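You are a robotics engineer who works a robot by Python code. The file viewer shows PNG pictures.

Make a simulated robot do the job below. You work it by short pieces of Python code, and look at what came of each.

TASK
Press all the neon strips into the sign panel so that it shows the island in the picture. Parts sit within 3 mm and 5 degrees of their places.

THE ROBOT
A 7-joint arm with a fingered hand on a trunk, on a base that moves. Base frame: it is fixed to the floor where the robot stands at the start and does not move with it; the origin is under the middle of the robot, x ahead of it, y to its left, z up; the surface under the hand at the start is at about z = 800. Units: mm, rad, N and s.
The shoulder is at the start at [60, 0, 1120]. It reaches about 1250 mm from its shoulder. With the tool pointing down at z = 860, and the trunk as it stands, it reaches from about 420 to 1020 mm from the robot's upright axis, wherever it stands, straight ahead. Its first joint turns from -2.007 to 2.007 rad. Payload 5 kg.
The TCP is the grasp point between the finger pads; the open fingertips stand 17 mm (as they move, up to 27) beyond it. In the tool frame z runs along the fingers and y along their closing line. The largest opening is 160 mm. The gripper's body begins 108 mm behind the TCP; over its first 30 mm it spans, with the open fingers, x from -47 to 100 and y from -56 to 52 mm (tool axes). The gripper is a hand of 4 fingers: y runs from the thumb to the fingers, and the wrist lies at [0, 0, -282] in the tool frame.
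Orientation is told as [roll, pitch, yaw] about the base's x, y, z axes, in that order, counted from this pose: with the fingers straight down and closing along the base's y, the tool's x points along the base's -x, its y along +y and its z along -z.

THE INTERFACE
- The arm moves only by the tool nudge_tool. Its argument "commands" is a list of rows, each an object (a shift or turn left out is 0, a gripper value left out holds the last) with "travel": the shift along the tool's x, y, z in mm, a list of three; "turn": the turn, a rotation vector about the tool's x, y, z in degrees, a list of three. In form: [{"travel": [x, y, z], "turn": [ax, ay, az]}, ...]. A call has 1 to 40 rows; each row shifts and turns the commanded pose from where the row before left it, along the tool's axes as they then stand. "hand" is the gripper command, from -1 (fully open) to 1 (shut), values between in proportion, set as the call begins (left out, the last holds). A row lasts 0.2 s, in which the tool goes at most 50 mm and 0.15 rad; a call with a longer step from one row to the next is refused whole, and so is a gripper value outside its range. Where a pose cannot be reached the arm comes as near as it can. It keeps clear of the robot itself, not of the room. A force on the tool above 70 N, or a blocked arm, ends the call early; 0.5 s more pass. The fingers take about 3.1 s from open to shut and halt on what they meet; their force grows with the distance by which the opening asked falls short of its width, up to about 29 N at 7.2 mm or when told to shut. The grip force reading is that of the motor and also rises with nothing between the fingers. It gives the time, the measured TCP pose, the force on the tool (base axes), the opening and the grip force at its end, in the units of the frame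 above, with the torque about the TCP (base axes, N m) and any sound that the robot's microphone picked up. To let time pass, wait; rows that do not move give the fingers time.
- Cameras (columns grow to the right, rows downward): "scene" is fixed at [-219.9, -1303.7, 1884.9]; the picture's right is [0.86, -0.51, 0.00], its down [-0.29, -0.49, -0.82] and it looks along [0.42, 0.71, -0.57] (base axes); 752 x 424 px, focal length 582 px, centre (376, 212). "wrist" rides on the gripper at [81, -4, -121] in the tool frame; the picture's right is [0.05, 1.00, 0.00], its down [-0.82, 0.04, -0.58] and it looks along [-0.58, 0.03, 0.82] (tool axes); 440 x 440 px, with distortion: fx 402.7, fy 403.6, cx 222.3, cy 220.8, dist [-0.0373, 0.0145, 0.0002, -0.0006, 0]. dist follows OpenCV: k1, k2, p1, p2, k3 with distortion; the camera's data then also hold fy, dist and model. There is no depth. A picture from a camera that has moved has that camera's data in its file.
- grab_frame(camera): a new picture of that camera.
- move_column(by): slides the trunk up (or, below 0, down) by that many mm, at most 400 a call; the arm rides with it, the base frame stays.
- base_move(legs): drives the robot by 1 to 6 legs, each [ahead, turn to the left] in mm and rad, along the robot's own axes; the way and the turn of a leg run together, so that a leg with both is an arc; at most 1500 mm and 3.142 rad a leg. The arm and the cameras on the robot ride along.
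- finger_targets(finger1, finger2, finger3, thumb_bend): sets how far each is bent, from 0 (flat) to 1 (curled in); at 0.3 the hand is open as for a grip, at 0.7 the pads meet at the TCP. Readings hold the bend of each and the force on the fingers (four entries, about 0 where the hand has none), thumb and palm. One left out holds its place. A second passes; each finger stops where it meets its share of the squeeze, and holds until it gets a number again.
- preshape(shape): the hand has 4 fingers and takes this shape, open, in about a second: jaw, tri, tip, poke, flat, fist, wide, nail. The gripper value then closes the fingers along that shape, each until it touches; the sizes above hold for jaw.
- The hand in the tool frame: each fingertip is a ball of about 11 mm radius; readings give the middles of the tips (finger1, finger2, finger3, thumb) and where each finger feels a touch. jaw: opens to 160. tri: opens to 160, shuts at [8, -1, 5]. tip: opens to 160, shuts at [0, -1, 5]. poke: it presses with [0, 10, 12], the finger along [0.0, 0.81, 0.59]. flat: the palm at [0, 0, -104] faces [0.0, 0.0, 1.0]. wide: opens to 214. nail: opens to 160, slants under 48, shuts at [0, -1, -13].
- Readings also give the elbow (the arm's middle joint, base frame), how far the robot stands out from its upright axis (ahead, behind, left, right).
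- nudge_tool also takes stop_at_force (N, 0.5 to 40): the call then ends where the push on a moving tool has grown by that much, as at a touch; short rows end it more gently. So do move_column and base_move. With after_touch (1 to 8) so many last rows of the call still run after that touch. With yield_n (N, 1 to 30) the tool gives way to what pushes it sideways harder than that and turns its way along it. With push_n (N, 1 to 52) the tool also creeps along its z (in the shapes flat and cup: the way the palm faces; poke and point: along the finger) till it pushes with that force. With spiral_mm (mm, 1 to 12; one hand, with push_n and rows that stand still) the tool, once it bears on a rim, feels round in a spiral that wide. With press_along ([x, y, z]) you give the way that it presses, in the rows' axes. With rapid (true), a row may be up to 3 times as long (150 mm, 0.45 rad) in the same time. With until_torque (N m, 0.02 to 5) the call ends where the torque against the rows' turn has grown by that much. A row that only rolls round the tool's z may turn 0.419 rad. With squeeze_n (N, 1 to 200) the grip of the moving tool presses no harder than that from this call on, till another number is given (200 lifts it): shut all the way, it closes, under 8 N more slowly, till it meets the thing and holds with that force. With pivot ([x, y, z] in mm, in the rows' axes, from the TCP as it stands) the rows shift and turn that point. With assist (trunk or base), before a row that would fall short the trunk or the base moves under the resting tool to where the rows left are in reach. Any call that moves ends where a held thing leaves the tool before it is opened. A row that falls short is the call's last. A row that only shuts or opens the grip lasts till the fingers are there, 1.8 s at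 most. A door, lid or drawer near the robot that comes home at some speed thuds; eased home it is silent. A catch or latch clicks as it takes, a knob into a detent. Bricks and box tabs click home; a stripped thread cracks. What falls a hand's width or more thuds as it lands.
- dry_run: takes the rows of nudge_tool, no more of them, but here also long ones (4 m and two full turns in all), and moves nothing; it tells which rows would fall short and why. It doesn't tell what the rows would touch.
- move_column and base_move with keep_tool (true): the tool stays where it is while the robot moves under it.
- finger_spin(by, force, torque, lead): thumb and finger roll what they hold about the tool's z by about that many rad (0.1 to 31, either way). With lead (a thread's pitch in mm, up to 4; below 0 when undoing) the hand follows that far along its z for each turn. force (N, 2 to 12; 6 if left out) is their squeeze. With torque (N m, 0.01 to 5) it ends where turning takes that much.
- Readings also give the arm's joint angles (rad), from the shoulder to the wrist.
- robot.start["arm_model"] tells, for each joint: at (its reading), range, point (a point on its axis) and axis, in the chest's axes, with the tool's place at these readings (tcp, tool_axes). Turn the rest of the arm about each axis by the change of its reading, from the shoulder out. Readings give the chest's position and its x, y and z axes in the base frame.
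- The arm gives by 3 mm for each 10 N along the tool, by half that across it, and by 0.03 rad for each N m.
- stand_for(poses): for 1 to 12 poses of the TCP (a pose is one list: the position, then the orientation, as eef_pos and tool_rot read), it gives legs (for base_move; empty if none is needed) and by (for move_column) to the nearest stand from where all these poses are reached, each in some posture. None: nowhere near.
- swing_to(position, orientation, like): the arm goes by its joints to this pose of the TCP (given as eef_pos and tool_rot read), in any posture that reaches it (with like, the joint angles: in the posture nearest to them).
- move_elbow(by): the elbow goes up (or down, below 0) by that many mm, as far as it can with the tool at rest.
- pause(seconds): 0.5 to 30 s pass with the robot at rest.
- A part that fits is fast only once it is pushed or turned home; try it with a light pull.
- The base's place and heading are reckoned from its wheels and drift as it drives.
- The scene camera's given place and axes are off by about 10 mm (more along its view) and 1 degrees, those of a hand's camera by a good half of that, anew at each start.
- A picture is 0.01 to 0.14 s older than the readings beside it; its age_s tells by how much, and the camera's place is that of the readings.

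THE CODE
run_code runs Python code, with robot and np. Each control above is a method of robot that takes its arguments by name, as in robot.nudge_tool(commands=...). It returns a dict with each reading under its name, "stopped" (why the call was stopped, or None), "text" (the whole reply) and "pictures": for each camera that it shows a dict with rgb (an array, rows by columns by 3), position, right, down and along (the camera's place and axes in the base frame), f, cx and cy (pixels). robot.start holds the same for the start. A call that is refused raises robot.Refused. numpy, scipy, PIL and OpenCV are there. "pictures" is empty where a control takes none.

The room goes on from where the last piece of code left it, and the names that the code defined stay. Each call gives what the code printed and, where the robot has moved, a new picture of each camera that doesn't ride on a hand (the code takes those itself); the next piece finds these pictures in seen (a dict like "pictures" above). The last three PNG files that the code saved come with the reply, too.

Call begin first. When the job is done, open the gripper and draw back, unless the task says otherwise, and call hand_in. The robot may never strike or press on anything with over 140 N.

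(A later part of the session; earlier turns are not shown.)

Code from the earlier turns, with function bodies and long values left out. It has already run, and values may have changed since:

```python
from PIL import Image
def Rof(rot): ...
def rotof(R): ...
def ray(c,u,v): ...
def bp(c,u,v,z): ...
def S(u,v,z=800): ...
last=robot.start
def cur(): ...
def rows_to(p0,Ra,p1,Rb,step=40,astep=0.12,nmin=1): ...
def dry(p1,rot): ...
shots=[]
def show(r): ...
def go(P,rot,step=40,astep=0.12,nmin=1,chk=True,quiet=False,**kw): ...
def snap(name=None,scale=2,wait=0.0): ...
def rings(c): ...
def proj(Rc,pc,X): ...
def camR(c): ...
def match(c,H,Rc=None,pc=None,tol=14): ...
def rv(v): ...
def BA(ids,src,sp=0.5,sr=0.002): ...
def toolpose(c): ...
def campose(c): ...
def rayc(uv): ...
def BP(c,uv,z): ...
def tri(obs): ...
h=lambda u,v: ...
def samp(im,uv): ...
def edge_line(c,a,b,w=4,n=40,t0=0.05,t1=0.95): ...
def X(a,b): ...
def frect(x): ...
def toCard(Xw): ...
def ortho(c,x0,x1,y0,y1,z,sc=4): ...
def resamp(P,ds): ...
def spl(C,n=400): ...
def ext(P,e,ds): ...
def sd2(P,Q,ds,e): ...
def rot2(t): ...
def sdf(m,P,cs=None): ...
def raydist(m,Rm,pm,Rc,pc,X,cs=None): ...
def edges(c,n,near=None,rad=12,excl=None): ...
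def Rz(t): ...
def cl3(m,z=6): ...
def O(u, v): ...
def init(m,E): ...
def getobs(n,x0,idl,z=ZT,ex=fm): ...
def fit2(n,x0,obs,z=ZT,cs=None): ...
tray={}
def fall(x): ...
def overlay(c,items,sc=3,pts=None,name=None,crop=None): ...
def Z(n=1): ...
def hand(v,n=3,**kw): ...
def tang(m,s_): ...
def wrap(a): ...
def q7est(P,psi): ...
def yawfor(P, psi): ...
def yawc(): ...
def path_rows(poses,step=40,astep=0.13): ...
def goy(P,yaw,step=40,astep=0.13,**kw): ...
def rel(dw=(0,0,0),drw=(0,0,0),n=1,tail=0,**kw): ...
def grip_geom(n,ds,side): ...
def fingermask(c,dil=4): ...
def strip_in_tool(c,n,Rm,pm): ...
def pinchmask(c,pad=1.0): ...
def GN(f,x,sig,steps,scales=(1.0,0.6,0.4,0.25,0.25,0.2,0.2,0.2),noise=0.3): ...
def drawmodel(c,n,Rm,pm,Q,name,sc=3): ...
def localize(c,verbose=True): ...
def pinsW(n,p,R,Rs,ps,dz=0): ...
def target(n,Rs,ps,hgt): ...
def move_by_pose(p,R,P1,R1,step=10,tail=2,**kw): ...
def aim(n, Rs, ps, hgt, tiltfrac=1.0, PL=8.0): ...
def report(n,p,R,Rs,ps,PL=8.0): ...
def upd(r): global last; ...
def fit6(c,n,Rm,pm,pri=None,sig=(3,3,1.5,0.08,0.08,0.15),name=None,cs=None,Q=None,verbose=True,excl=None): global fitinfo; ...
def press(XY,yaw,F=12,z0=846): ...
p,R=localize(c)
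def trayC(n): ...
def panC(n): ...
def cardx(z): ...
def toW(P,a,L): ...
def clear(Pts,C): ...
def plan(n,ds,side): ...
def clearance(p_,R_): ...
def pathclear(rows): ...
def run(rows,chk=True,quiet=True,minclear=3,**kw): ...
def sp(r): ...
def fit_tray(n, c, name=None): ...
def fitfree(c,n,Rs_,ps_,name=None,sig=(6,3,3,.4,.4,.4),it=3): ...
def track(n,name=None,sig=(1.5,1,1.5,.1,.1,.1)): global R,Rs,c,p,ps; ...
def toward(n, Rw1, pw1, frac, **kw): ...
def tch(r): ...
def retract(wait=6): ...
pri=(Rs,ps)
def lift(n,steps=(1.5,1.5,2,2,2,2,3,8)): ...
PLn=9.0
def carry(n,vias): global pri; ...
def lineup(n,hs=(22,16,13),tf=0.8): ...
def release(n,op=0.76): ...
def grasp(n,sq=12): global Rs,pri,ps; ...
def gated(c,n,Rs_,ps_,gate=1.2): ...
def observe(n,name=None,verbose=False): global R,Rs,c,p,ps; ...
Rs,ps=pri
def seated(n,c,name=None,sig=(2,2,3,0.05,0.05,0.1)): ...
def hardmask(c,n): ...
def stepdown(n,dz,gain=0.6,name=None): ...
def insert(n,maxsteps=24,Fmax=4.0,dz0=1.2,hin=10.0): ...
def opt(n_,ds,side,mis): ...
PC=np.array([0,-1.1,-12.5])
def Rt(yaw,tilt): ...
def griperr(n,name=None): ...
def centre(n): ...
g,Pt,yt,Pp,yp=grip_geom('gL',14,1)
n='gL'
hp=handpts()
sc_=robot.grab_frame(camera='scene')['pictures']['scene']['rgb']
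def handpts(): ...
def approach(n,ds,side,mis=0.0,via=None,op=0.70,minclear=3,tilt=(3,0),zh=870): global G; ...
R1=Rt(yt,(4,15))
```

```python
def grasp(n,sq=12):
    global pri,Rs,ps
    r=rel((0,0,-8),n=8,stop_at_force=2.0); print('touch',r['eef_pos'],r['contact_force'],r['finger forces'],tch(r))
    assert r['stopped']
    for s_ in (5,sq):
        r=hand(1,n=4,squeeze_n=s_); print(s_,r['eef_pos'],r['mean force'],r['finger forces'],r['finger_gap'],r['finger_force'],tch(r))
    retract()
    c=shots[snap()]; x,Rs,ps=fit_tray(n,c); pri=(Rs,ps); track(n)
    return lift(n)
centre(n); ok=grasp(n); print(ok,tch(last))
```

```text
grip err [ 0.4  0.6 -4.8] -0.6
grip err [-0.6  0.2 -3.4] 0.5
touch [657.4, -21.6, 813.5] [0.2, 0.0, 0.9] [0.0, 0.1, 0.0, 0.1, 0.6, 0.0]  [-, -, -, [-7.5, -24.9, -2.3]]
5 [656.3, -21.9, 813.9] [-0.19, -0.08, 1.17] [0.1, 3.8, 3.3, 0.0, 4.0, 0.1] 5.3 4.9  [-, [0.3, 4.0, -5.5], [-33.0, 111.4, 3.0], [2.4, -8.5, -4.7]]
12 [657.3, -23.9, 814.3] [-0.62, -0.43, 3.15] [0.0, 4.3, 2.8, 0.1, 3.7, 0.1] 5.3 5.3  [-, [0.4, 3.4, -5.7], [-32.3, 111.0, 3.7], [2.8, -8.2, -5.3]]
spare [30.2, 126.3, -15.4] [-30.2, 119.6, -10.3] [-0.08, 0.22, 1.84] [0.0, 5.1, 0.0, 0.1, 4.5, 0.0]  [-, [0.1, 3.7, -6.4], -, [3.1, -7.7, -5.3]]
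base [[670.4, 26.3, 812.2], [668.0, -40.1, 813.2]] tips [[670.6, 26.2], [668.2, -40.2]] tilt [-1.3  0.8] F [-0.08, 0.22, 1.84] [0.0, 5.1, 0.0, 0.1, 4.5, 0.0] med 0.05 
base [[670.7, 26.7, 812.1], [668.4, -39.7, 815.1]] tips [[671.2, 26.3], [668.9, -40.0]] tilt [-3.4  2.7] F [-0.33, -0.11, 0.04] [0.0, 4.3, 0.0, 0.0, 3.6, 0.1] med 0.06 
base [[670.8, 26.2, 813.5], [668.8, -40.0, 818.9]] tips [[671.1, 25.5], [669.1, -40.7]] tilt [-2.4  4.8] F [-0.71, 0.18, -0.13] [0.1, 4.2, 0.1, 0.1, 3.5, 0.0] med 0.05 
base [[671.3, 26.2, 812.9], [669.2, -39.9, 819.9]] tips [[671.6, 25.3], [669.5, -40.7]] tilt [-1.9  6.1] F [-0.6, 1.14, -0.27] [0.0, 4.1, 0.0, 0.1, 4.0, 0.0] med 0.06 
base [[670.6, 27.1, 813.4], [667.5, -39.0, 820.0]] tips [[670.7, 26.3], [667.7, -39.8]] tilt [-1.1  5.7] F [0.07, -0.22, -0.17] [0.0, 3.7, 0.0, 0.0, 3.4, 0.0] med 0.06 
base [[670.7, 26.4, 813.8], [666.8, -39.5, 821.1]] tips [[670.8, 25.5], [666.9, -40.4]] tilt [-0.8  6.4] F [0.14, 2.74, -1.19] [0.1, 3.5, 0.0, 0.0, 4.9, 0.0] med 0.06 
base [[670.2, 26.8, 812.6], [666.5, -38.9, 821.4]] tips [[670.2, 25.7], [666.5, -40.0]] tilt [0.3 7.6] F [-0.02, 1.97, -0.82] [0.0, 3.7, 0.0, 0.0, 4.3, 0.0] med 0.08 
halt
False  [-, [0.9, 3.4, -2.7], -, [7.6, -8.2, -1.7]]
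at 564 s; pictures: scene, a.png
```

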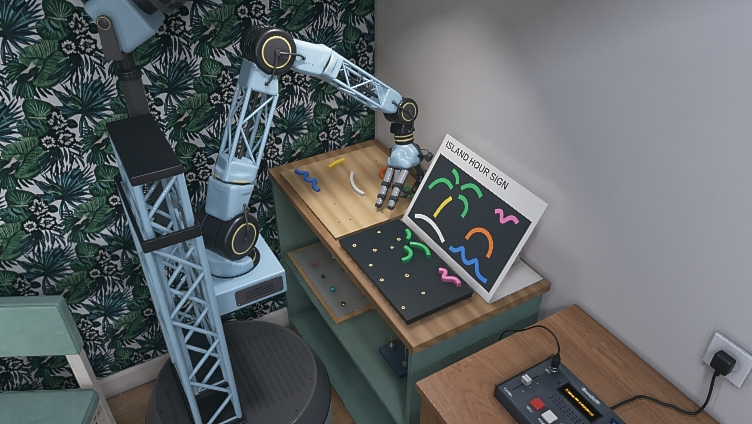

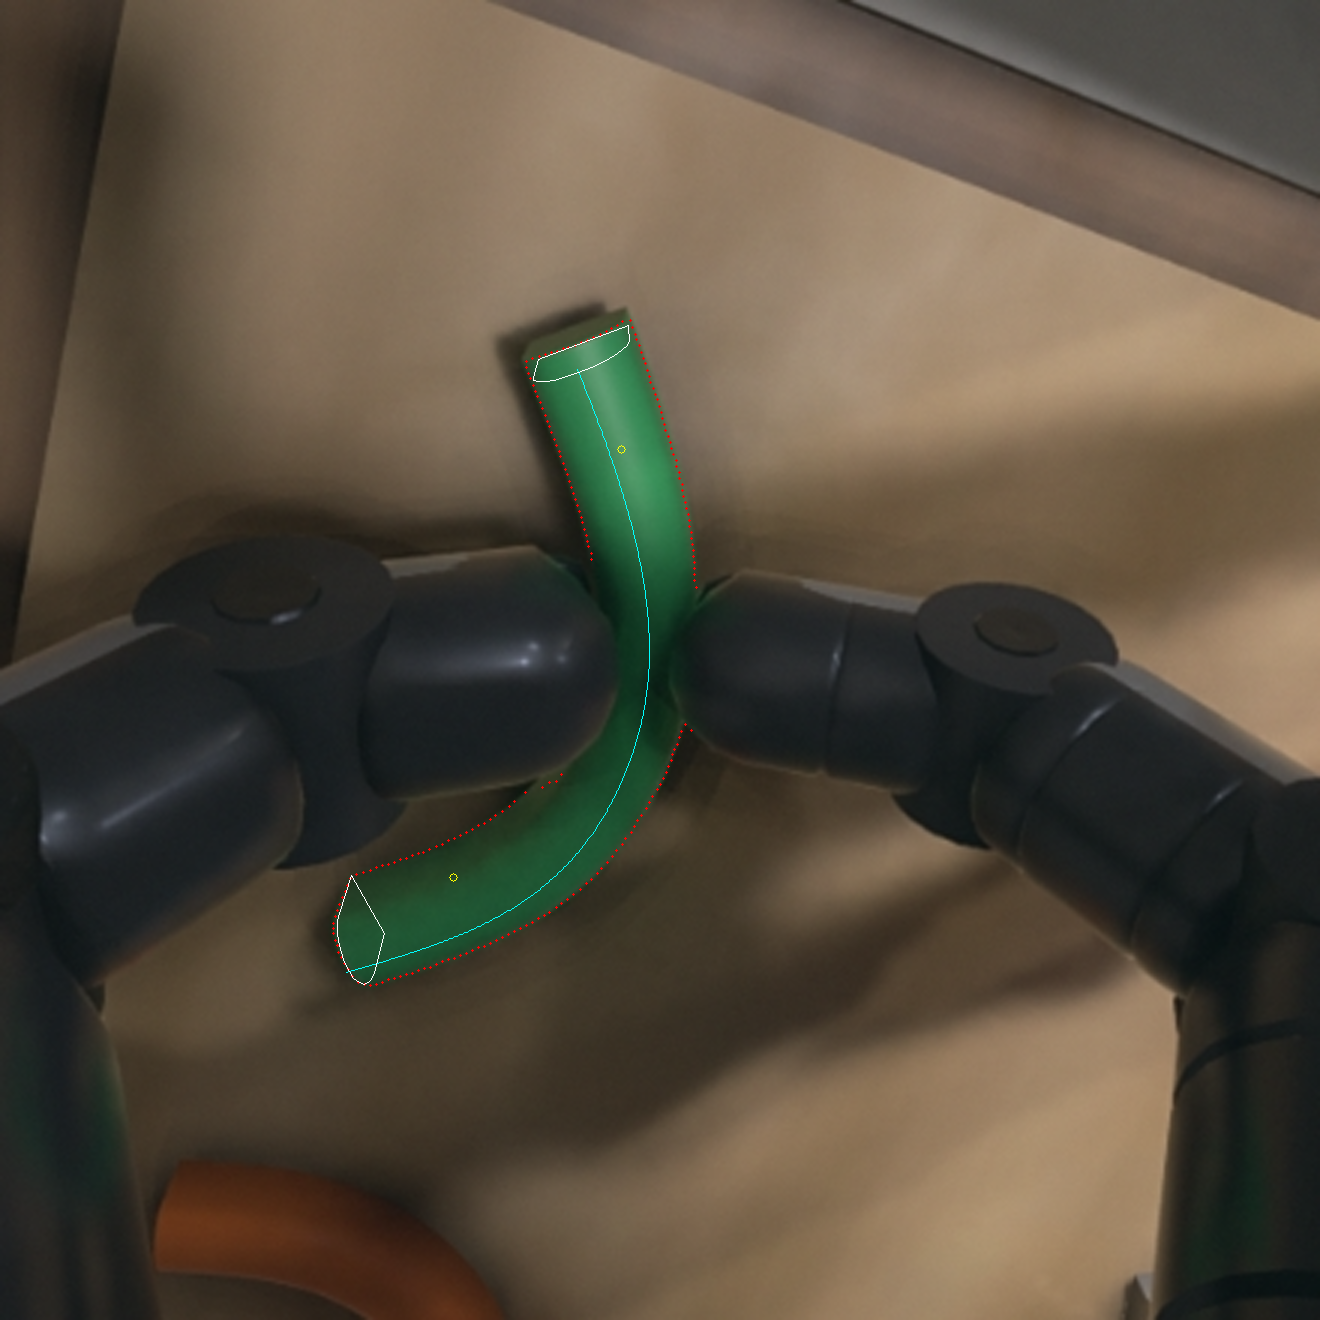

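```python
r=rel((0,-0.5,-4),n=3,tail=3); track(n)
r=rel((0,0,-4),n=3,tail=3,stop_at_force=3); r=rel(tail=3); track(n)
r=hand(0.70,n=4); print(r['finger_gap'],r['mean force'],r['finger forces'])
r=rel((0,0,2),tail=2); c=shots[snap()]; x,Rs,ps=fit_tray(n,c); track(n,'a')
def camclear(p_,R_):
    poly=np.array([(90,-114.6),(100,-128.5),(82,-141),(72,-127),(90,-114.6)]); P=resamp(poly,1.0)
    W=np.array([[a,y_,b] for a,b in P for y_ in(-20,12)])@R_.T+p_
    dn=((W[:,0]-cardx(W[:,2]))*0.866); dn=np.maximum(dn-6,-dn).clip(0); dy=(W[:,1]+95).clip(0)
    return np.hypot(dn,dy).min().round(1)
for ds in (14,16):
    g,Pt,yt,Pp,yp=grip_geom('gL',ds,1)
    for tl in ((1.5,4),(2,5),(2,6),(4,15)):
        R1=Rt(yt,tl); print(ds,tl,[camclear(np.r_[Pt-(R1@PC)[:2],z],R1) for z in (811,818,825)])
```

```text
base [[671.2, 26.7, 812.2], [667.3, -39.3, 819.1]] tips [[671.5, 25.8], [667.7, -40.1]] tilt [-2.7  6.1] F [0.21, 0.36, 1.09] [0.0, 4.1, 0.0, 0.0, 4.4, 0.1] med 0.07 
base [[670.4, 27.5, 812.9], [667.7, -38.8, 816.1]] tips [[671.4, 27.0], [668.6, -39.3]] tilt [-6.6  3.1] F [2.68, 0.01, 1.21] [0.0, 3.4, 0.1, 0.0, 6.2, 0.1] med 0.05 
23.5 [0.81, 0.04, 0.08] [0.0, 0.1, 0.1, 0.0, 0.0, 0.0]
base [[669.2, 27.8, 813.6], [667.6, -38.6, 813.8]] tips [[669.3, 27.8], [667.7, -38.6]] tilt [-0.7  0.2] F [-0.33, -0.08, -0.21] [0.0, 0.0, 0.0, 0.1, 0.0, 0.0] med 0.06 
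14 (1.5, 4) [np.float64(2.8), np.float64(0.0), np.float64(0.0)]
14 (2, 5) [np.float64(3.8), np.float64(0.8), np.float64(0.0)]
14 (2, 6) [np.float64(3.7), np.float64(0.6), np.float64(0.0)]
14 (4, 15) [np.float64(10.1), np.float64(9.8), np.float64(9.8)]
16 (1.5, 4) [np.float64(5.1), np.float64(1.8), np.float64(0.0)]
16 (2, 5) [np.float64(5.8), np.float64(2.8), np.float64(0.1)]
16 (2, 6) [np.float64(5.8), np.float64(2.8), np.float64(0.0)]
16 (4, 15) [np.float64(10.0), np.float64(8.7), np.float64(8.6)]
at 570 s; pictures: scene, a.png
```

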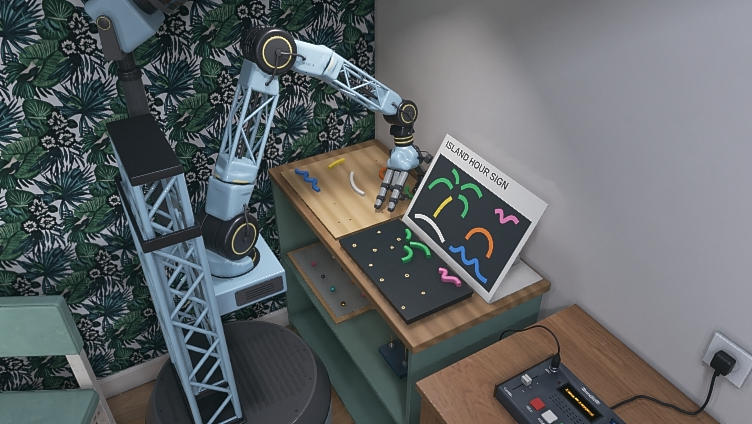

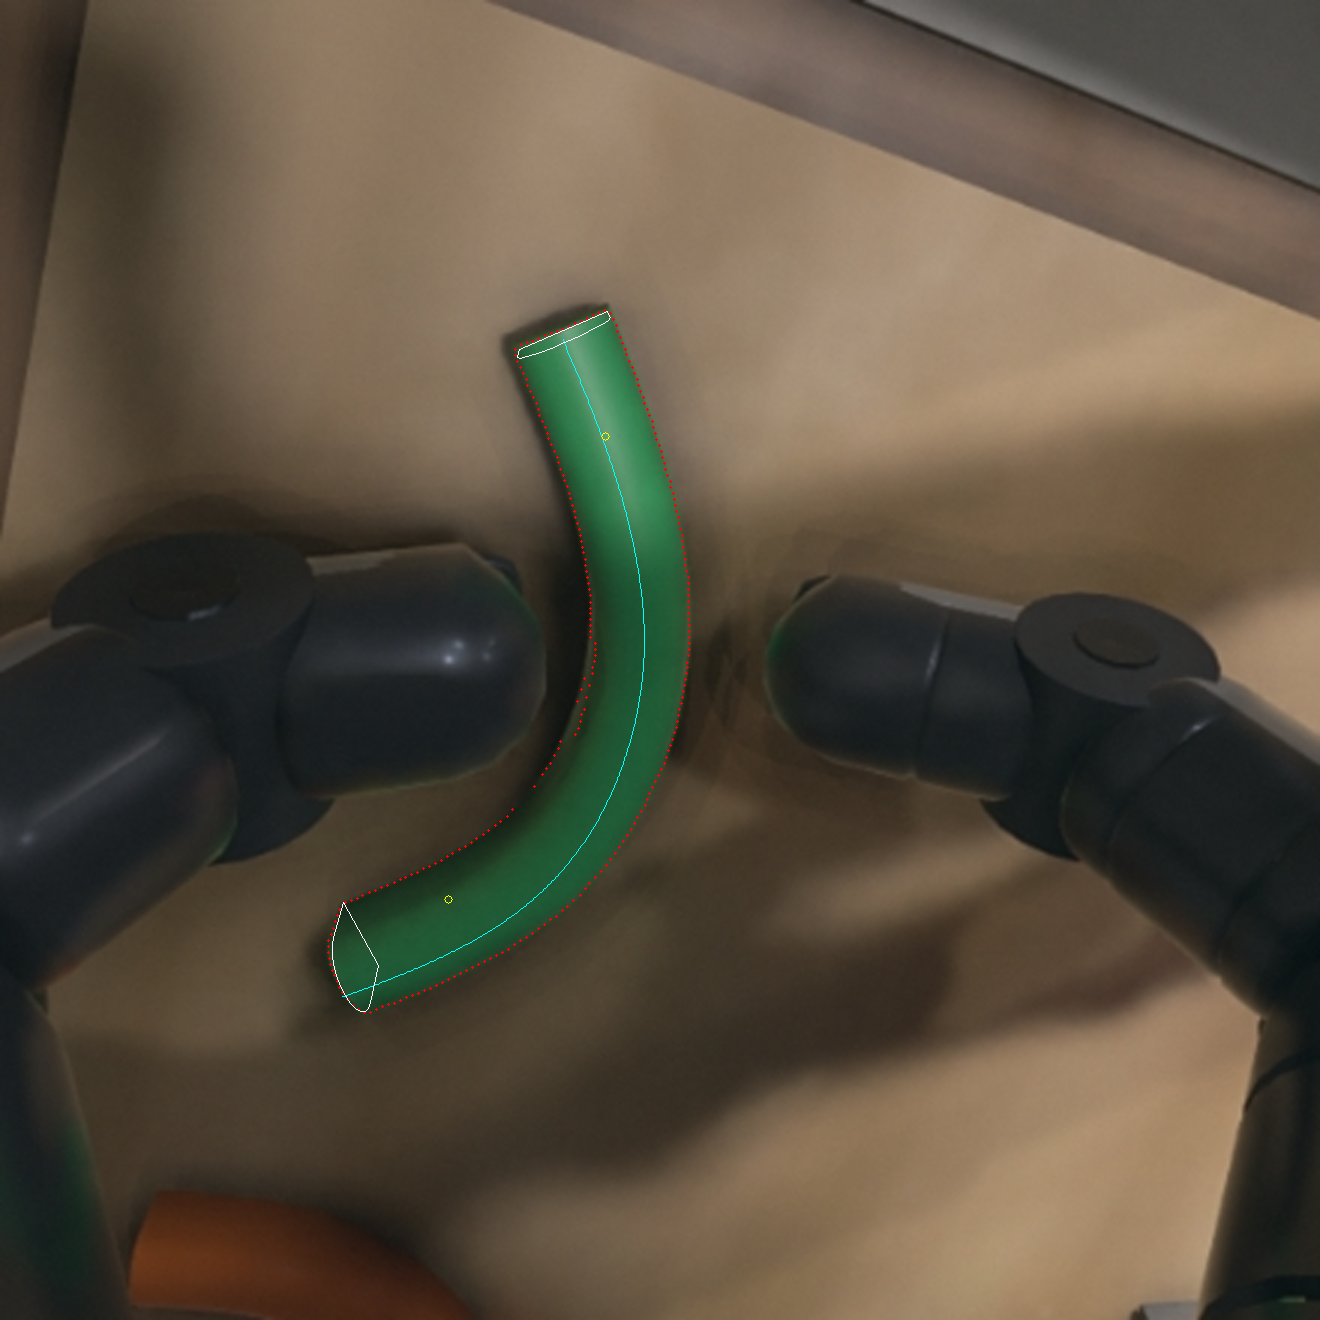

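```python
for ds,mis in ((12,0.04),(14,0),(16,0),(16,0.04),(18,0)):
    g,Pt,yt,Pp,yp=grip_geom('gL',ds,1)
    for tl in ((1,8),(1,10),(1,12),(2.5,8),(2.5,10)):
        R1=Rt(yt+mis,tl); P=np.r_[Pt-(R1@PC)[:2],812]; T=np.array([[30,124,-14],[-30,124,-14]])@R1.T+P
        print(ds,mis,tl,[float(camclear(P+[0,0,z],R1)) for z in (0,7,14)],(T-[0,0,10]).round().tolist(),'place card',round(clearance(np.r_[Pp,825],Rt(yp+mis,tl))['card']))
```

```text
12 0.04 (1, 8) [1.7, 0.0, 0.0] [[546.0, -82.0, 822.0], [529.0, -25.0, 814.0]] place card 3
12 0.04 (1, 10) [1.5, 0.0, 0.0] [[546.0, -82.0, 823.0], [529.0, -25.0, 813.0]] place card 3
12 0.04 (1, 12) [3.0, 3.0, 3.2] [[546.0, -82.0, 824.0], [529.0, -25.0, 812.0]] place card 3
12 0.04 (2.5, 8) [4.3, 1.3, 0.0] [[546.0, -82.0, 825.0], [529.0, -25.0, 817.0]] place card 3
12 0.04 (2.5, 10) [4.1, 0.9, 0.0] [[546.0, -81.0, 826.0], [529.0, -25.0, 816.0]] place card 2
14 0 (1, 8) [1.4, 0.0, 0.0] [[547.0, -84.0, 822.0], [530.0, -28.0, 814.0]] place card 5
14 0 (1, 10) [1.3, 0.0, 0.0] [[547.0, -84.0, 823.0], [530.0, -28.0, 813.0]] place card 5
14 0 (1, 12) [1.3, 1.1, 1.2] [[547.0, -84.0, 824.0], [530.0, -28.0, 812.0]] place card 4
14 0 (2.5, 8) [4.1, 1.0, 0.0] [[547.0, -84.0, 825.0], [530.0, -27.0, 817.0]] place card 4
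14 0 (2.5, 10) [3.8, 0.7, 0.0] [[547.0, -84.0, 826.0], [530.0, -27.0, 816.0]] place card 4
16 0 (1, 8) [3.4, 0.4, 0.0] [[550.0, -91.0, 822.0], [531.0, -35.0, 814.0]] place card 10
16 0 (1, 10) [3.3, 0.4, 0.0] [[550.0, -90.0, 823.0], [531.0, -35.0, 813.0]] place card 10
16 0 (1, 12) [3.1, 0.2, 0.0] [[550.0, -90.0, 824.0], [531.0, -35.0, 812.0]] place card 10
16 0 (2.5, 8) [6.2, 3.1, 0.3] [[550.0, -90.0, 825.0], [531.0, -34.0, 817.0]] place card 10
16 0 (2.5, 10) [6.0, 2.9, 0.0] [[550.0, -90.0, 826.0], [531.0, -34.0, 816.0]] place card 10
16 0.04 (1, 8) [5.9, 2.9, 0.0] [[553.0, -95.0, 822.0], [531.0, -40.0, 814.0]] place card 15
16 0.04 (1, 10) [5.7, 2.8, 0.1] [[553.0, -95.0, 823.0], [531.0, -40.0, 813.0]] place card 14
16 0.04 (1, 12) [5.6, 2.5, 0.3] [[553.0, -94.0, 824.0], [531.0, -40.0, 812.0]] place card 14
16 0.04 (2.5, 8) [8.6, 5.6, 2.6] [[553.0, -95.0, 825.0], [531.0, -39.0, 817.0]] place card 14
16 0.04 (2.5, 10) [8.5, 5.4, 2.4] [[553.0, -94.0, 826.0], [531.0, -39.0, 816.0]] place card 14
18 0 (1, 8) [5.3, 2.3, 0.0] [[554.0, -97.0, 822.0], [532.0, -41.0, 814.0]] place card 16
18 0 (1, 10) [5.2, 2.2, 0.0] [[554.0, -96.0, 823.0], [532.0, -41.0, 813.0]] place card 15
18 0 (1, 12) [5.1, 2.0, 0.0] [[554.0, -96.0, 824.0], [532.0, -42.0, 812.0]] place card 15
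18 0 (2.5, 8) [8.1, 5.1, 2.1] [[554.0, -96.0, 825.0], [532.0, -41.0, 817.0]] place card 15
18 0 (2.5, 10) [8.0, 5.0, 1.9] [[554.0, -96.0, 826.0], [532.0, -41.0, 816.0]] place card 15
at 570 s; pictures: none, as the robot has not moved
```

```python
ds,mis,tl=16,0.04,(2.5,8)
g,Pt,yt,Pp,yp=grip_geom('gL',ds,1); G.update(g=g,yp=yp+mis,yt=yt+mis,ds=ds,mis=mis,tilt=tl)
R1=Rt(yt+mis,tl); P=np.r_[Pt-(R1@PC)[:2],815]
run(path_rows([(P,R1)],step=2,astep=0.02),minclear=-1,stop_at_force=2.5,quiet=False); r=rel(tail=3); print(r['mean force'],r['finger forces'],camclear(*cur()))
centre(n)
def shut(n,sq=12,push=3):
    global pri,Rs,ps
    r=rel((0,0,-8),n=8,stop_at_force=2.0); print('touch',r['eef_pos'],r['contact_force'],r['finger forces'],tch(r))
    r=hand(1,n=1,squeeze_n=sq,push_n=push); print(r['eef_pos'],r['contact_force'],r['finger forces'],r['finger_gap'],r['finger_force'],tch(r),r['bend'])
    if r['finger_force']<sq-2:
        r=hand(1,n=3,squeeze_n=sq); print(r['eef_pos'],r['contact_force'],r['finger forces'],r['finger_gap'],r['finger_force'],tch(r),r['bend'])
    retract()
    c=shots[snap()]; x,Rs,ps=fit_tray(n,c); pri=(Rs,ps); track(n,'a')
shut(n)
```

```text
t 572.2 pos [660.2, -25.7, 814.9] rot [0.049, 0.14, 1.948] F [0.6, 0.0, -0.5] T [0.0, -0.03, 0.01] gap 23.5 ff 0.0 stop None
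  clear {'wall': 46.0, 'lwall': 314.3, 'card': 0.0} q7 2.754
[-0.24, -0.11, 0.08] [0.0, 0.0, 0.0, 0.1, 0.0, 0.0] 9.1
grip err [-2.4  1.9 -2.9] 1.6
grip err [-2.   2.8 -2.9] 0.9
grip err [-1.2  2.2 -2.9] 0.3
touch [658.4, -25.6, 811.2] [0.1, -0.2, 1.2] [0.1, 0.0, 0.0, 0.0, 1.0, 0.0]  [-, -, -, [-8.0, -20.0, -2.0]]
[657.9, -25.6, 811.3] [-0.3, -0.4, 5.8] [1.1, 8.4, 3.7, 0.0, 11.7, 0.1] 5.1 11.7  [[36.0, 97.3, 6.2], [-0.1, 4.2, -8.5], [-31.0, 112.5, 2.0], [1.3, -8.4, -4.9]] [0.2, 0.74, 0.09, 0.58]
spare [30.4, 119.5, -10.0] [-30.2, 118.9, -10.1] [-0.48, -0.15, 4.43] [0.0, 11.7, 0.2, 0.1, 12.4, 0.0]  [-, [-0.3, 3.5, -8.5], -, [1.4, -7.1, -5.3]]
base [[670.6, 25.7, 813.3], [668.5, -40.7, 815.0]] tips [[670.7, 25.4], [668.6, -40.9]] tilt [-1.   1.5] F [-0.48, -0.15, 4.43] [0.0, 11.7, 0.2, 0.1, 12.4, 0.0] med 0.07
at 586 s; pictures: scene, a.png
```

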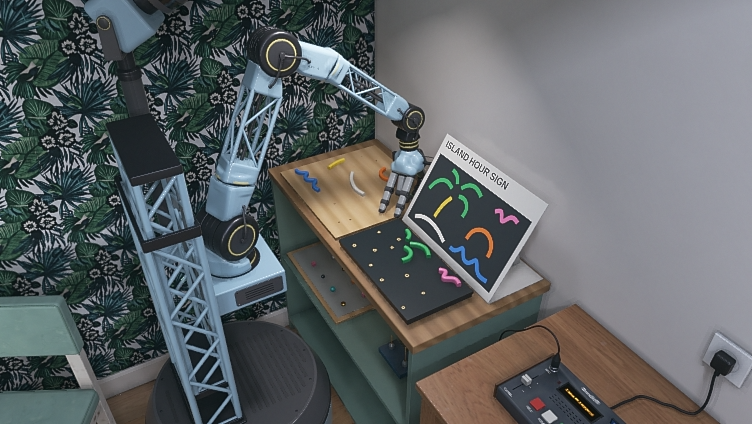

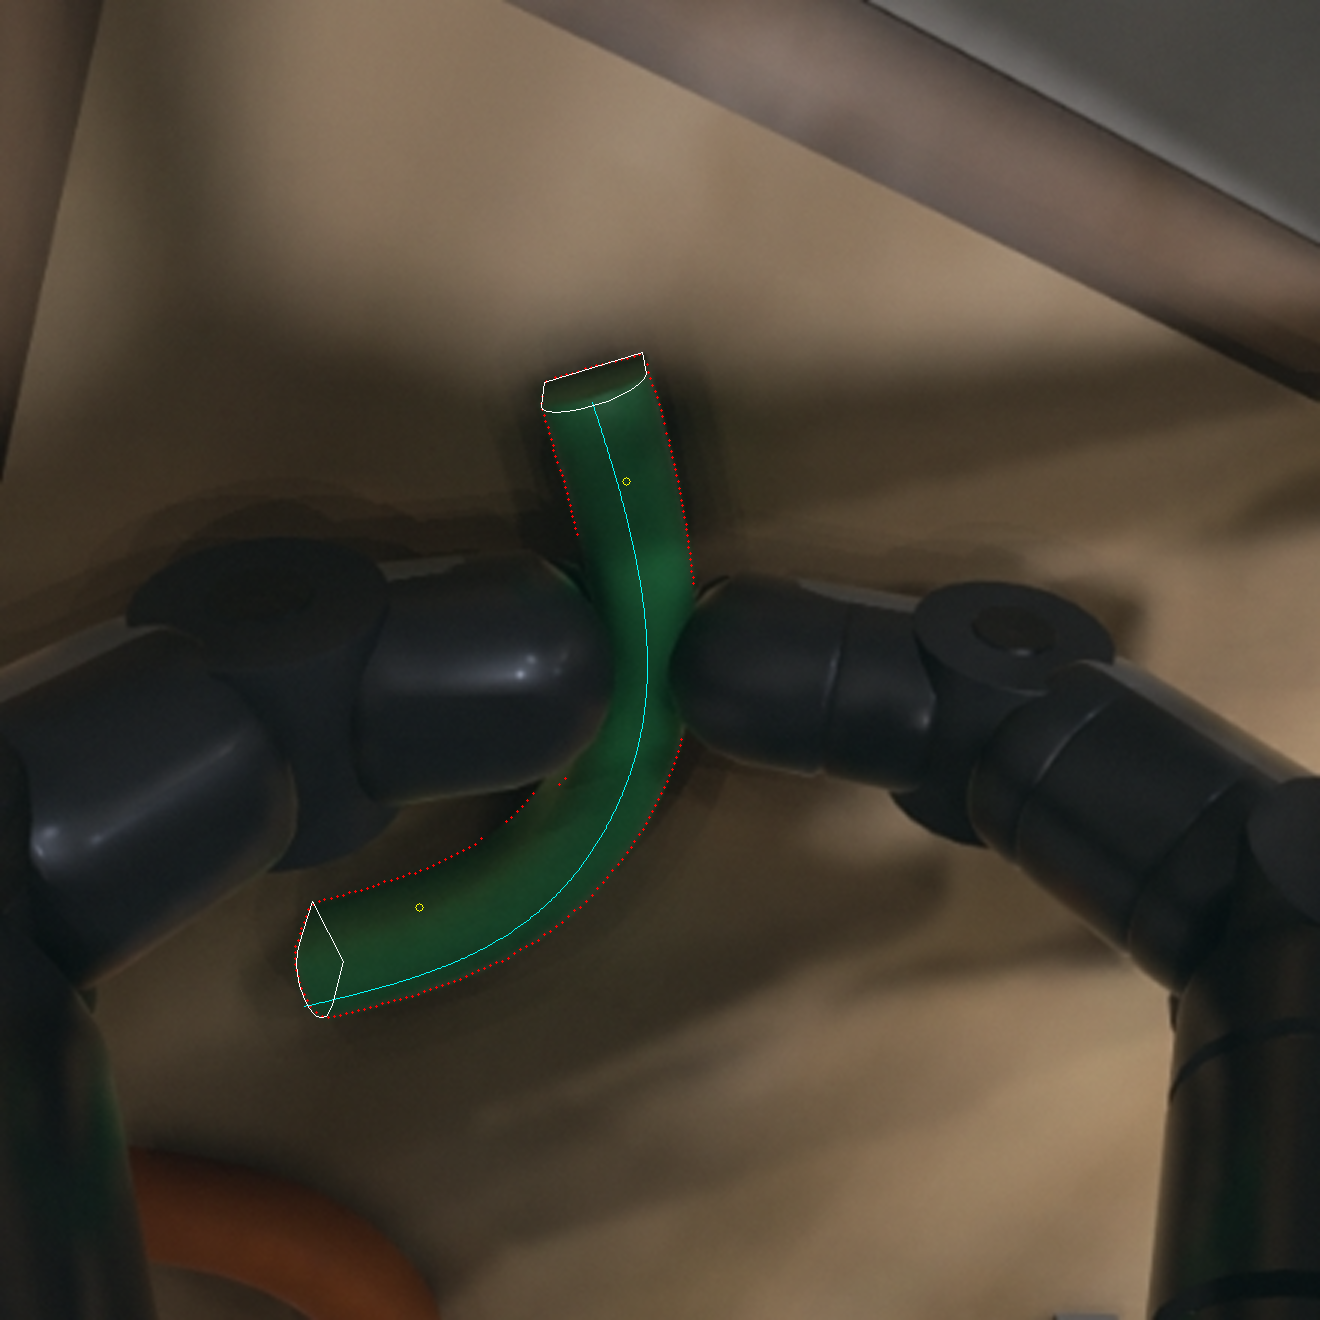

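```python
def lift(n,top=823.5,maxn=12,level=True):
    for k in range(maxn):
        F=np.array(last['mean force']); d=np.clip(F*0.2,-0.6,0.6)*(np.abs(F)>0.5); d[2]=1.8
        up=R@Rs[:,2]; tl=np.degrees(np.linalg.norm(up[:2])); w=np.zeros(3)
        if level and tl>2.5 and k>0:
            w=0.4*np.cross(up,[0,0,1.]); mid=pinsW(n,p,R,Rs,ps,-4).mean(0); d=d+np.cross(w,p-mid)
        r=rel(d,w,n=2,tail=4); track(n,'a')
        b=pinsW(n,p,R,Rs,ps); tl=np.degrees(np.linalg.norm((R@Rs[:,2])[:2]))
        if r['stopped'] or tl>7.5 or np.linalg.norm(last['mean force'])>5: print('halt'); return False
        if b[:,2].min()>top: return True
    return False
ok=lift(n); print(ok,camclear(*cur()),tch(last))
```

```text
base [[670.7, 25.5, 813.7], [668.6, -40.9, 815.9]] tips [[670.9, 25.2], [668.7, -41.2]] tilt [-0.9  2. ] F [-0.32, -0.26, 0.2] [0.1, 10.4, 0.2, 0.0, 10.0, 0.1] med 0.05 
base [[671.4, 26.1, 814.5], [669.3, -40.2, 818.1]] tips [[671.4, 25.6], [669.3, -40.7]] tilt [0.  3.2] F [0.06, -0.23, -0.1] [0.0, 9.5, 0.1, 0.0, 9.2, 0.0] med 0.05 
base [[670.3, 23.6, 816.2], [668.1, -42.7, 819.9]] tips [[670.1, 23.2], [667.9, -43.1]] tilt [1.3 3.2] F [-0.41, 0.35, -0.53] [0.1, 9.5, 0.0, 0.0, 8.6, 0.0] med 0.07 
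base [[669.9, 23.9, 816.5], [667.8, -42.3, 820.7]] tips [[669.7, 23.4], [667.6, -42.8]] tilt [1.2 3.6] F [-0.48, -0.12, -0.58] [0.0, 9.2, 0.0, 0.0, 8.2, 0.0] med 0.06 
base [[670.7, 24.3, 817.1], [668.5, -42.0, 821.0]] tips [[670.6, 23.8], [668.3, -42.4]] tilt [1.2 3.3] F [-0.73, -0.25, -0.04] [0.0, 9.4, 0.1, 0.0, 8.2, 0.0] med 0.06 
base [[670.5, 25.5, 818.8], [667.9, -40.9, 821.0]] tips [[670.2, 25.2], [667.7, -41.1]] tilt [1.7 1.9] F [-0.07, 0.36, 0.3] [0.5, 9.0, 0.0, 0.0, 8.5, 0.1] med 0.07 
base [[672.0, 24.1, 821.2], [669.2, -42.2, 822.5]] tips [[671.8, 24.0], [669.0, -42.4]] tilt [1.3 1.1] F [-0.14, -0.05, -0.23] [0.0, 8.8, 0.1, 0.0, 8.6, 0.0] med 0.06 
base [[672.2, 24.2, 823.4], [669.4, -42.1, 824.7]] tips [[672.0, 24.1], [669.2, -42.3]] tilt [1.3 1. ] F [0.39, -0.04, -0.16] [0.0, 8.8, 0.0, 0.0, 8.6, 0.1] med 0.07 
base [[671.0, 22.5, 825.7], [668.1, -43.8, 826.9]] tips [[670.8, 22.4], [667.9, -44.0]] tilt [1.4 1. ] F [-0.12, 0.15, -0.27] [0.0, 8.8, 0.0, 0.0, 8.6, 0.1] med 0.07 
True 0.0  [-, [-2.0, 4.8, -5.9], -, [-0.6, -8.5, -5.6]]
at 598 s; pictures: scene, a.png
```

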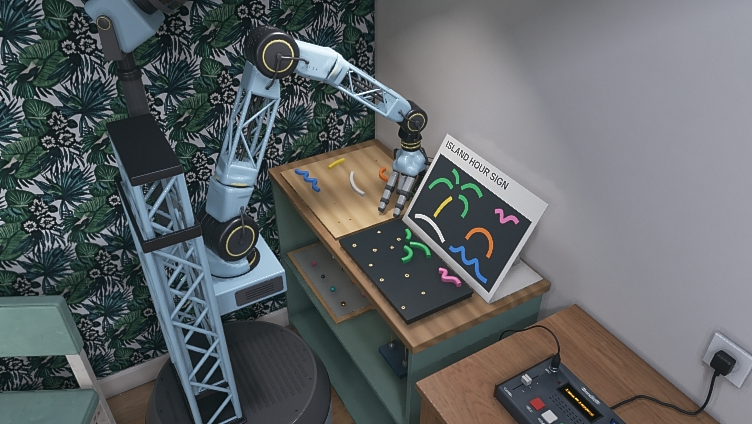

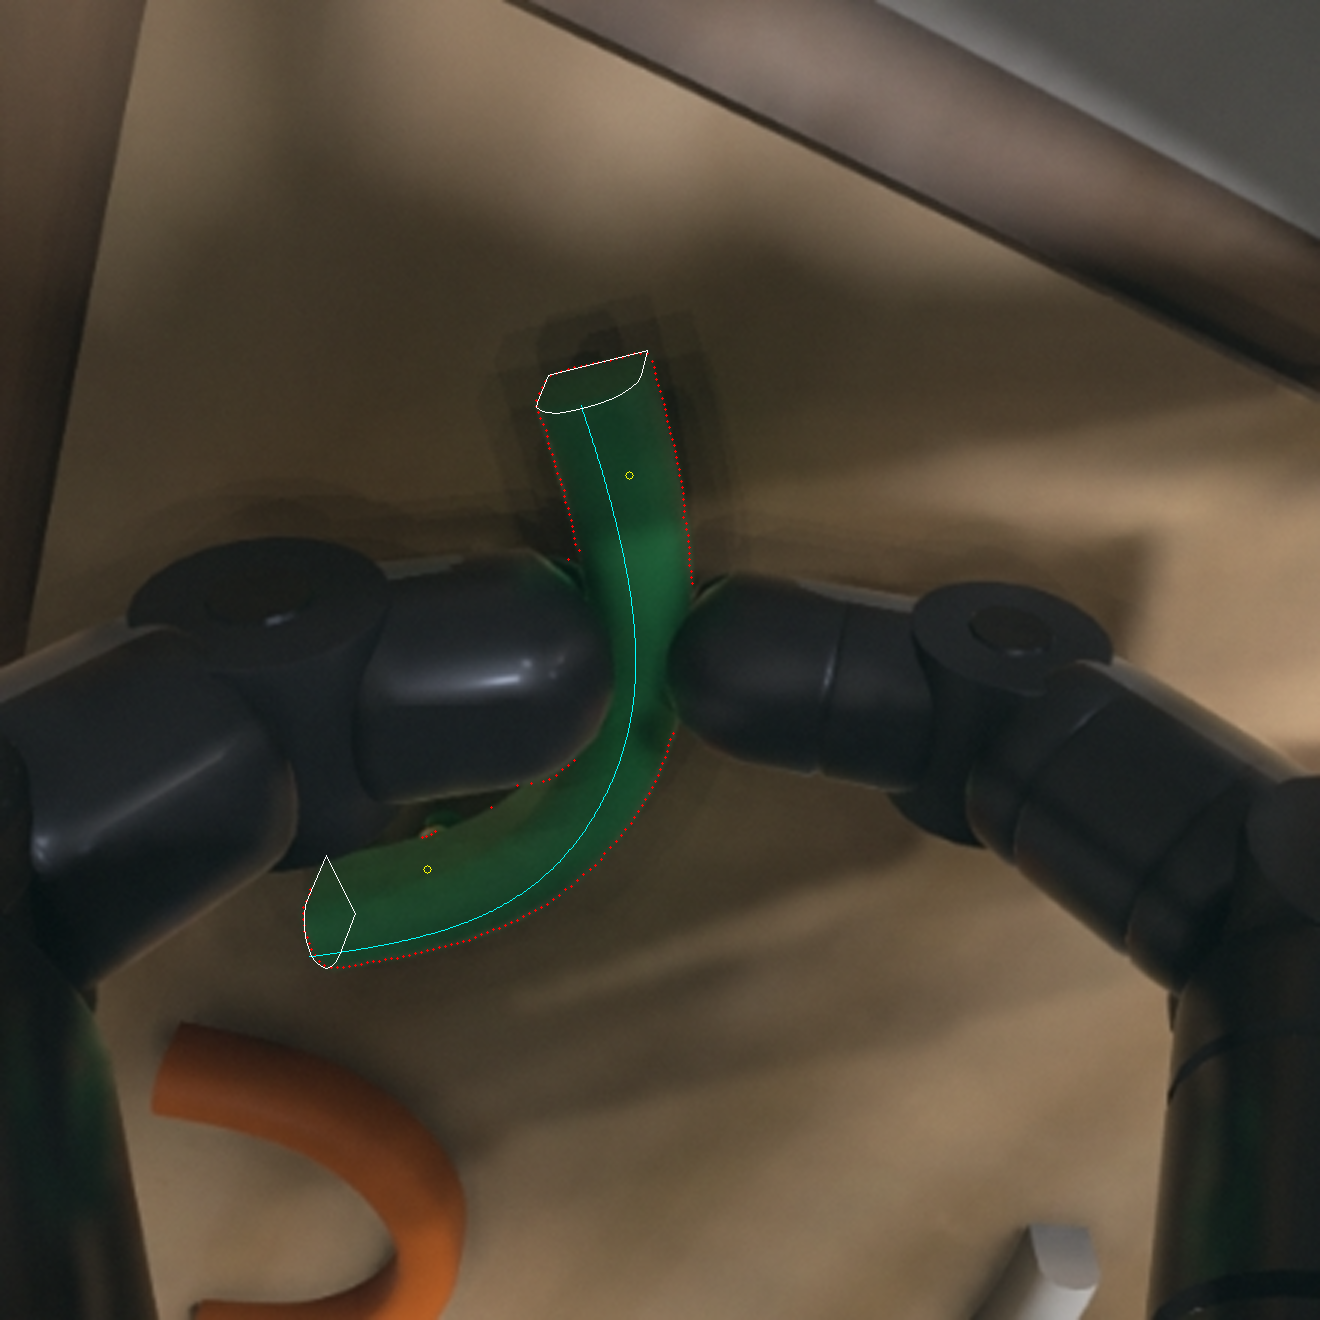

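```python
print(last['tool_rot'],(np.array(last['fingertips'])@R.T+p).round(),'up in tool',Rs[:,2].round(3))
for d in ((7,8,1),(4,18,3),(0,14,16),(-10,20,30)):
    r=rel(d,n=4,stop_at_force=2.5); print(r['eef_pos'],r['contact_force'],r['finger forces'],camclear(*cur()),r['stopped'])
    if r['stopped']: break
r=rel(tail=3); track(n,'a')
for tf in (1.0,0.7):
    P1,R1=aim(n,Rs,ps,0,tf,PLn); print(P1.round(),rotof(R1).round(3),clearance(P1,R1),(np.array(last['fingertips'])@R1.T+P1).round().tolist())
```

```text
[-0.026, 0.056, 1.938] [[ 552. -101.  837.]
 [ 647.  -32.  836.]
 [ 533.  -44.  831.]
 [ 674.  -22.  839.]] up in tool [ 0.049 -0.055 -0.997]
[664.6, -19.1, 825.6] [0.1, -0.2, 0.2] [0.1, 8.9, 0.0, 0.1, 8.6, 0.1] 1.7 None
[670.3, -1.4, 828.6] [0.0, -0.7, 0.1] [0.0, 8.9, 0.0, 0.1, 8.6, 0.0] 14.4 None
[669.0, 13.2, 844.9] [0.2, 0.7, -0.6] [0.0, 8.8, 0.0, 0.0, 8.4, 0.0] 17.9 None
[659.0, 32.0, 873.3] [0.5, -0.4, -0.3] [0.1, 8.9, 0.0, 0.0, 8.5, 0.0] 36.6 None
base [[671.7, 83.2, 874.7], [669.0, 16.9, 875.3]] tips [[671.4, 83.2], [668.7, 16.8]] tilt [2.  0.5] F [-0.02, -0.1, -0.18] [0.0, 8.7, 0.0, 0.0, 8.6, 0.0] med 0.05 
[ 487. -142.  823.] [-0.061  0.061 -0.653] {'wall': np.float64(180.73519198409042), 'lwall': np.float64(436.5555619012968), 'card': np.float64(19.668251127905677)} [[540.0, -25.0, 832.0], [495.0, -133.0, 835.0], [586.0, -64.0, 826.0], [478.0, -156.0, 838.0]]
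[ 487. -142.  823.] [-0.043  0.043 -0.652] {'wall': np.float64(181.01804734177256), 'lwall': np.float64(436.6058359110592), 'card': np.float64(19.65929871196809)} [[539.0, -25.0, 834.0], [494.0, -133.0, 835.0], [586.0, -64.0, 828.0], [477.0, -156.0, 838.0]]
at 604 s; pictures: scene, a.png
```

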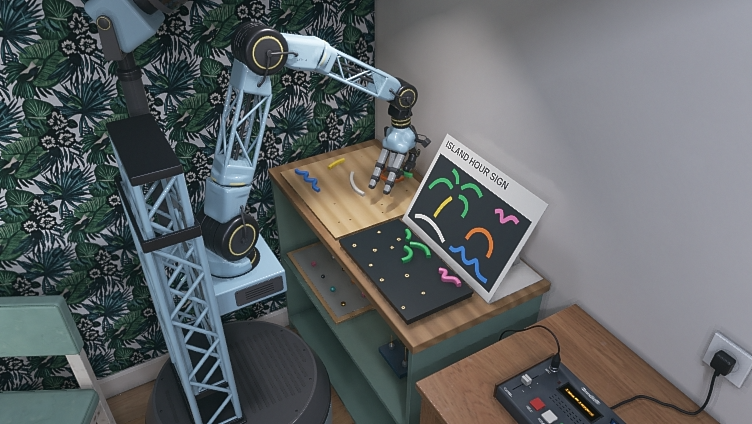

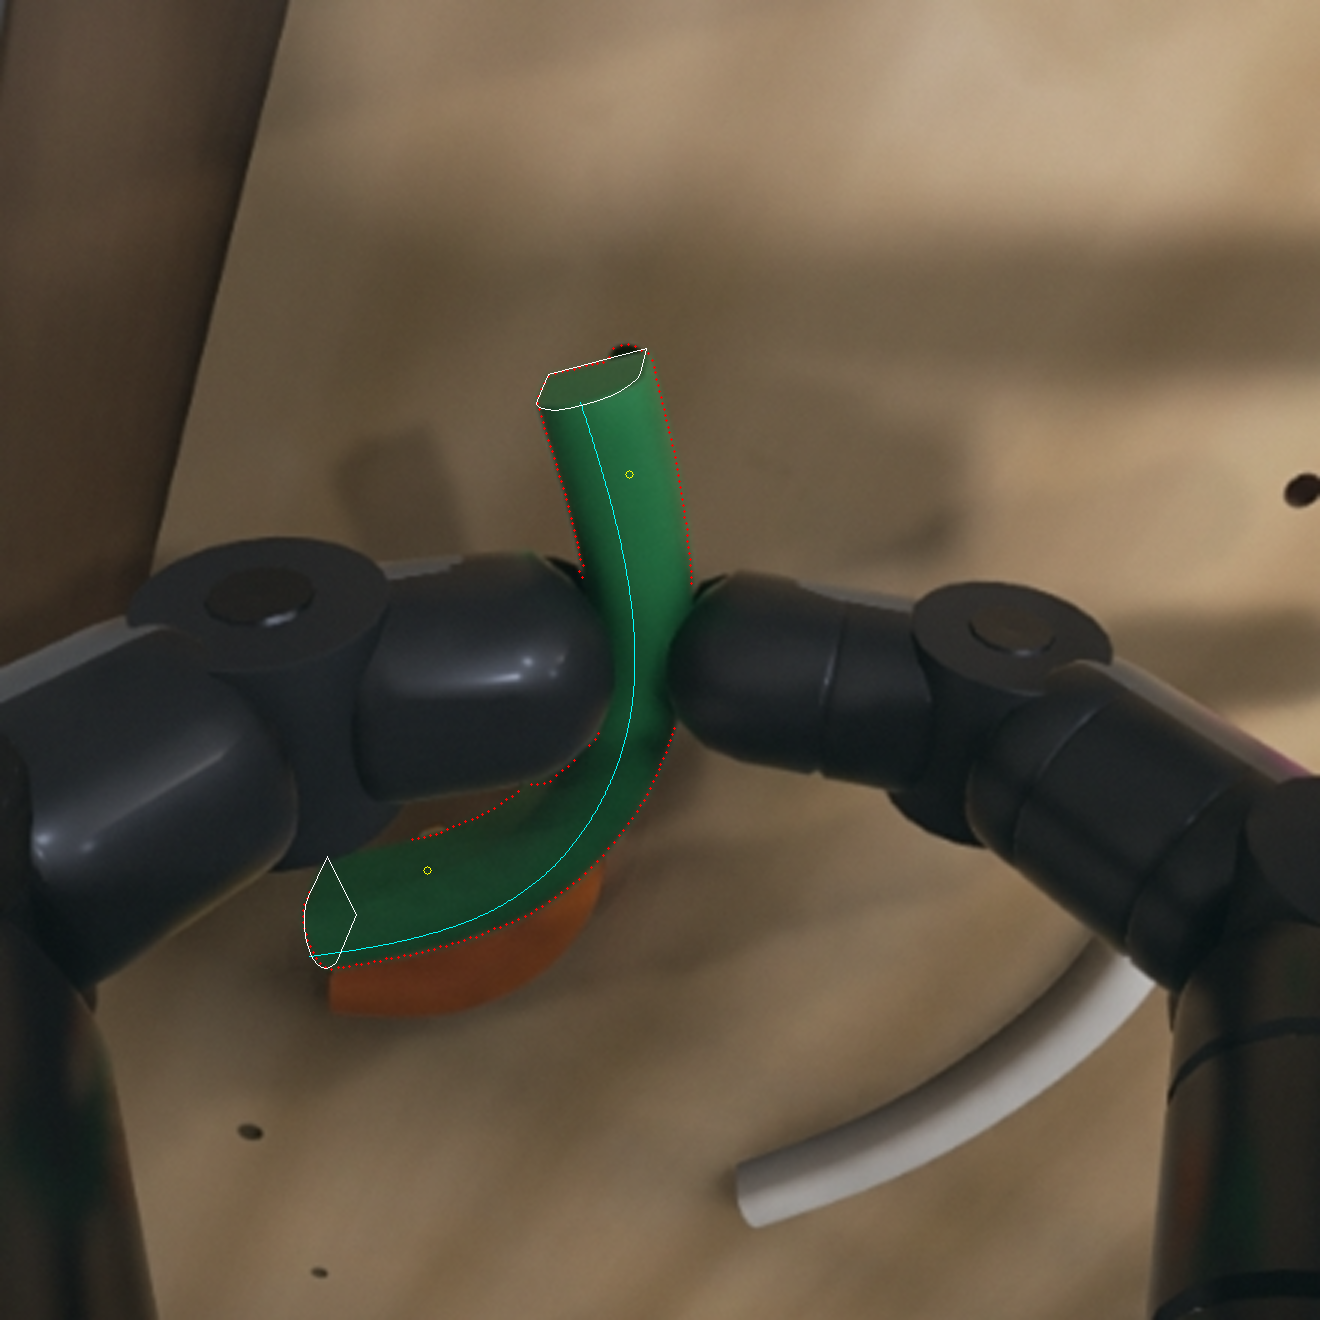

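```python
OFF=np.zeros(3)
carry(n,[([560,50,905],-4.2),([480,40,905],-2.2),([470,-60,900],-0.65)])
lineup(n,tf=0.9)
```

```text
t 615.6 pos [484.1, -140.0, 863.4] rot [-0.006, -0.006, -0.651] F [0.5, 0.5, -0.4] T [0.01, 0.01, 0.0] gap 130.6 ff 8.2 stop None
  clear {'wall': 180.1, 'lwall': 436.7, 'card': 28.5} q7 -1.248
no rings
gL N 140 med 0.04 bias 0.19 d [ 0.02  0.08 -0.46] [0.9 0.8 0.3] sd [0.37 0.06 0.59] [0.7 0.6 0.1] up [ 0.047 -0.045 -0.998] pins [[-43.1, -30.8, -3.2], [17.6, -4.0, -1.6]]
z 863.8 err [[-2.1, 2.9], [-1.7, 3.1]] h [42.1 39.8] tilt [-3.8  0.1] inh [-3.2 -1.6] F [0.06, 0.0, -0.09] ff [0.0, 8.7, 0.0, 0.0, 8.5] rings 0 N 140 med 0.04 b 0.19 
no rings
z 845.6 err [[0.6, -1.3], [0.5, -1.4]] h [22.7 22.2] tilt [-1. -0.] inh [-3.1 -1.1] F [0.03, -0.09, -0.3] ff [0.0, 8.8, 0.0, 0.1, 8.7] rings 0 N 139 med 0.05 b 0.21 
no rings
z 839.6 err [[-0.4, -0.3], [-0.4, -0.4]] h [16.5 16.8] tilt [-0.3 -0.5] inh [-3.4 -1.6] F [-0.38, 0.04, 0.05] ff [0.1, 8.8, 0.0, 0.0, 8.5] rings 0 N 154 med 0.05 b 0.16 
no rings
z 834.5 err [[0.5, 0.1], [0.4, 0.1]] h [11.6 11.5] tilt [-0.2  0.1] inh [-3.2 -1.3] F [-0.1, -0.24, -0.07] ff [0.1, 8.7, 0.0, 0.1, 8.6] rings 0 N 160 med 0.05 b 0.17
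at 621 s; pictures: scene, a.png
```

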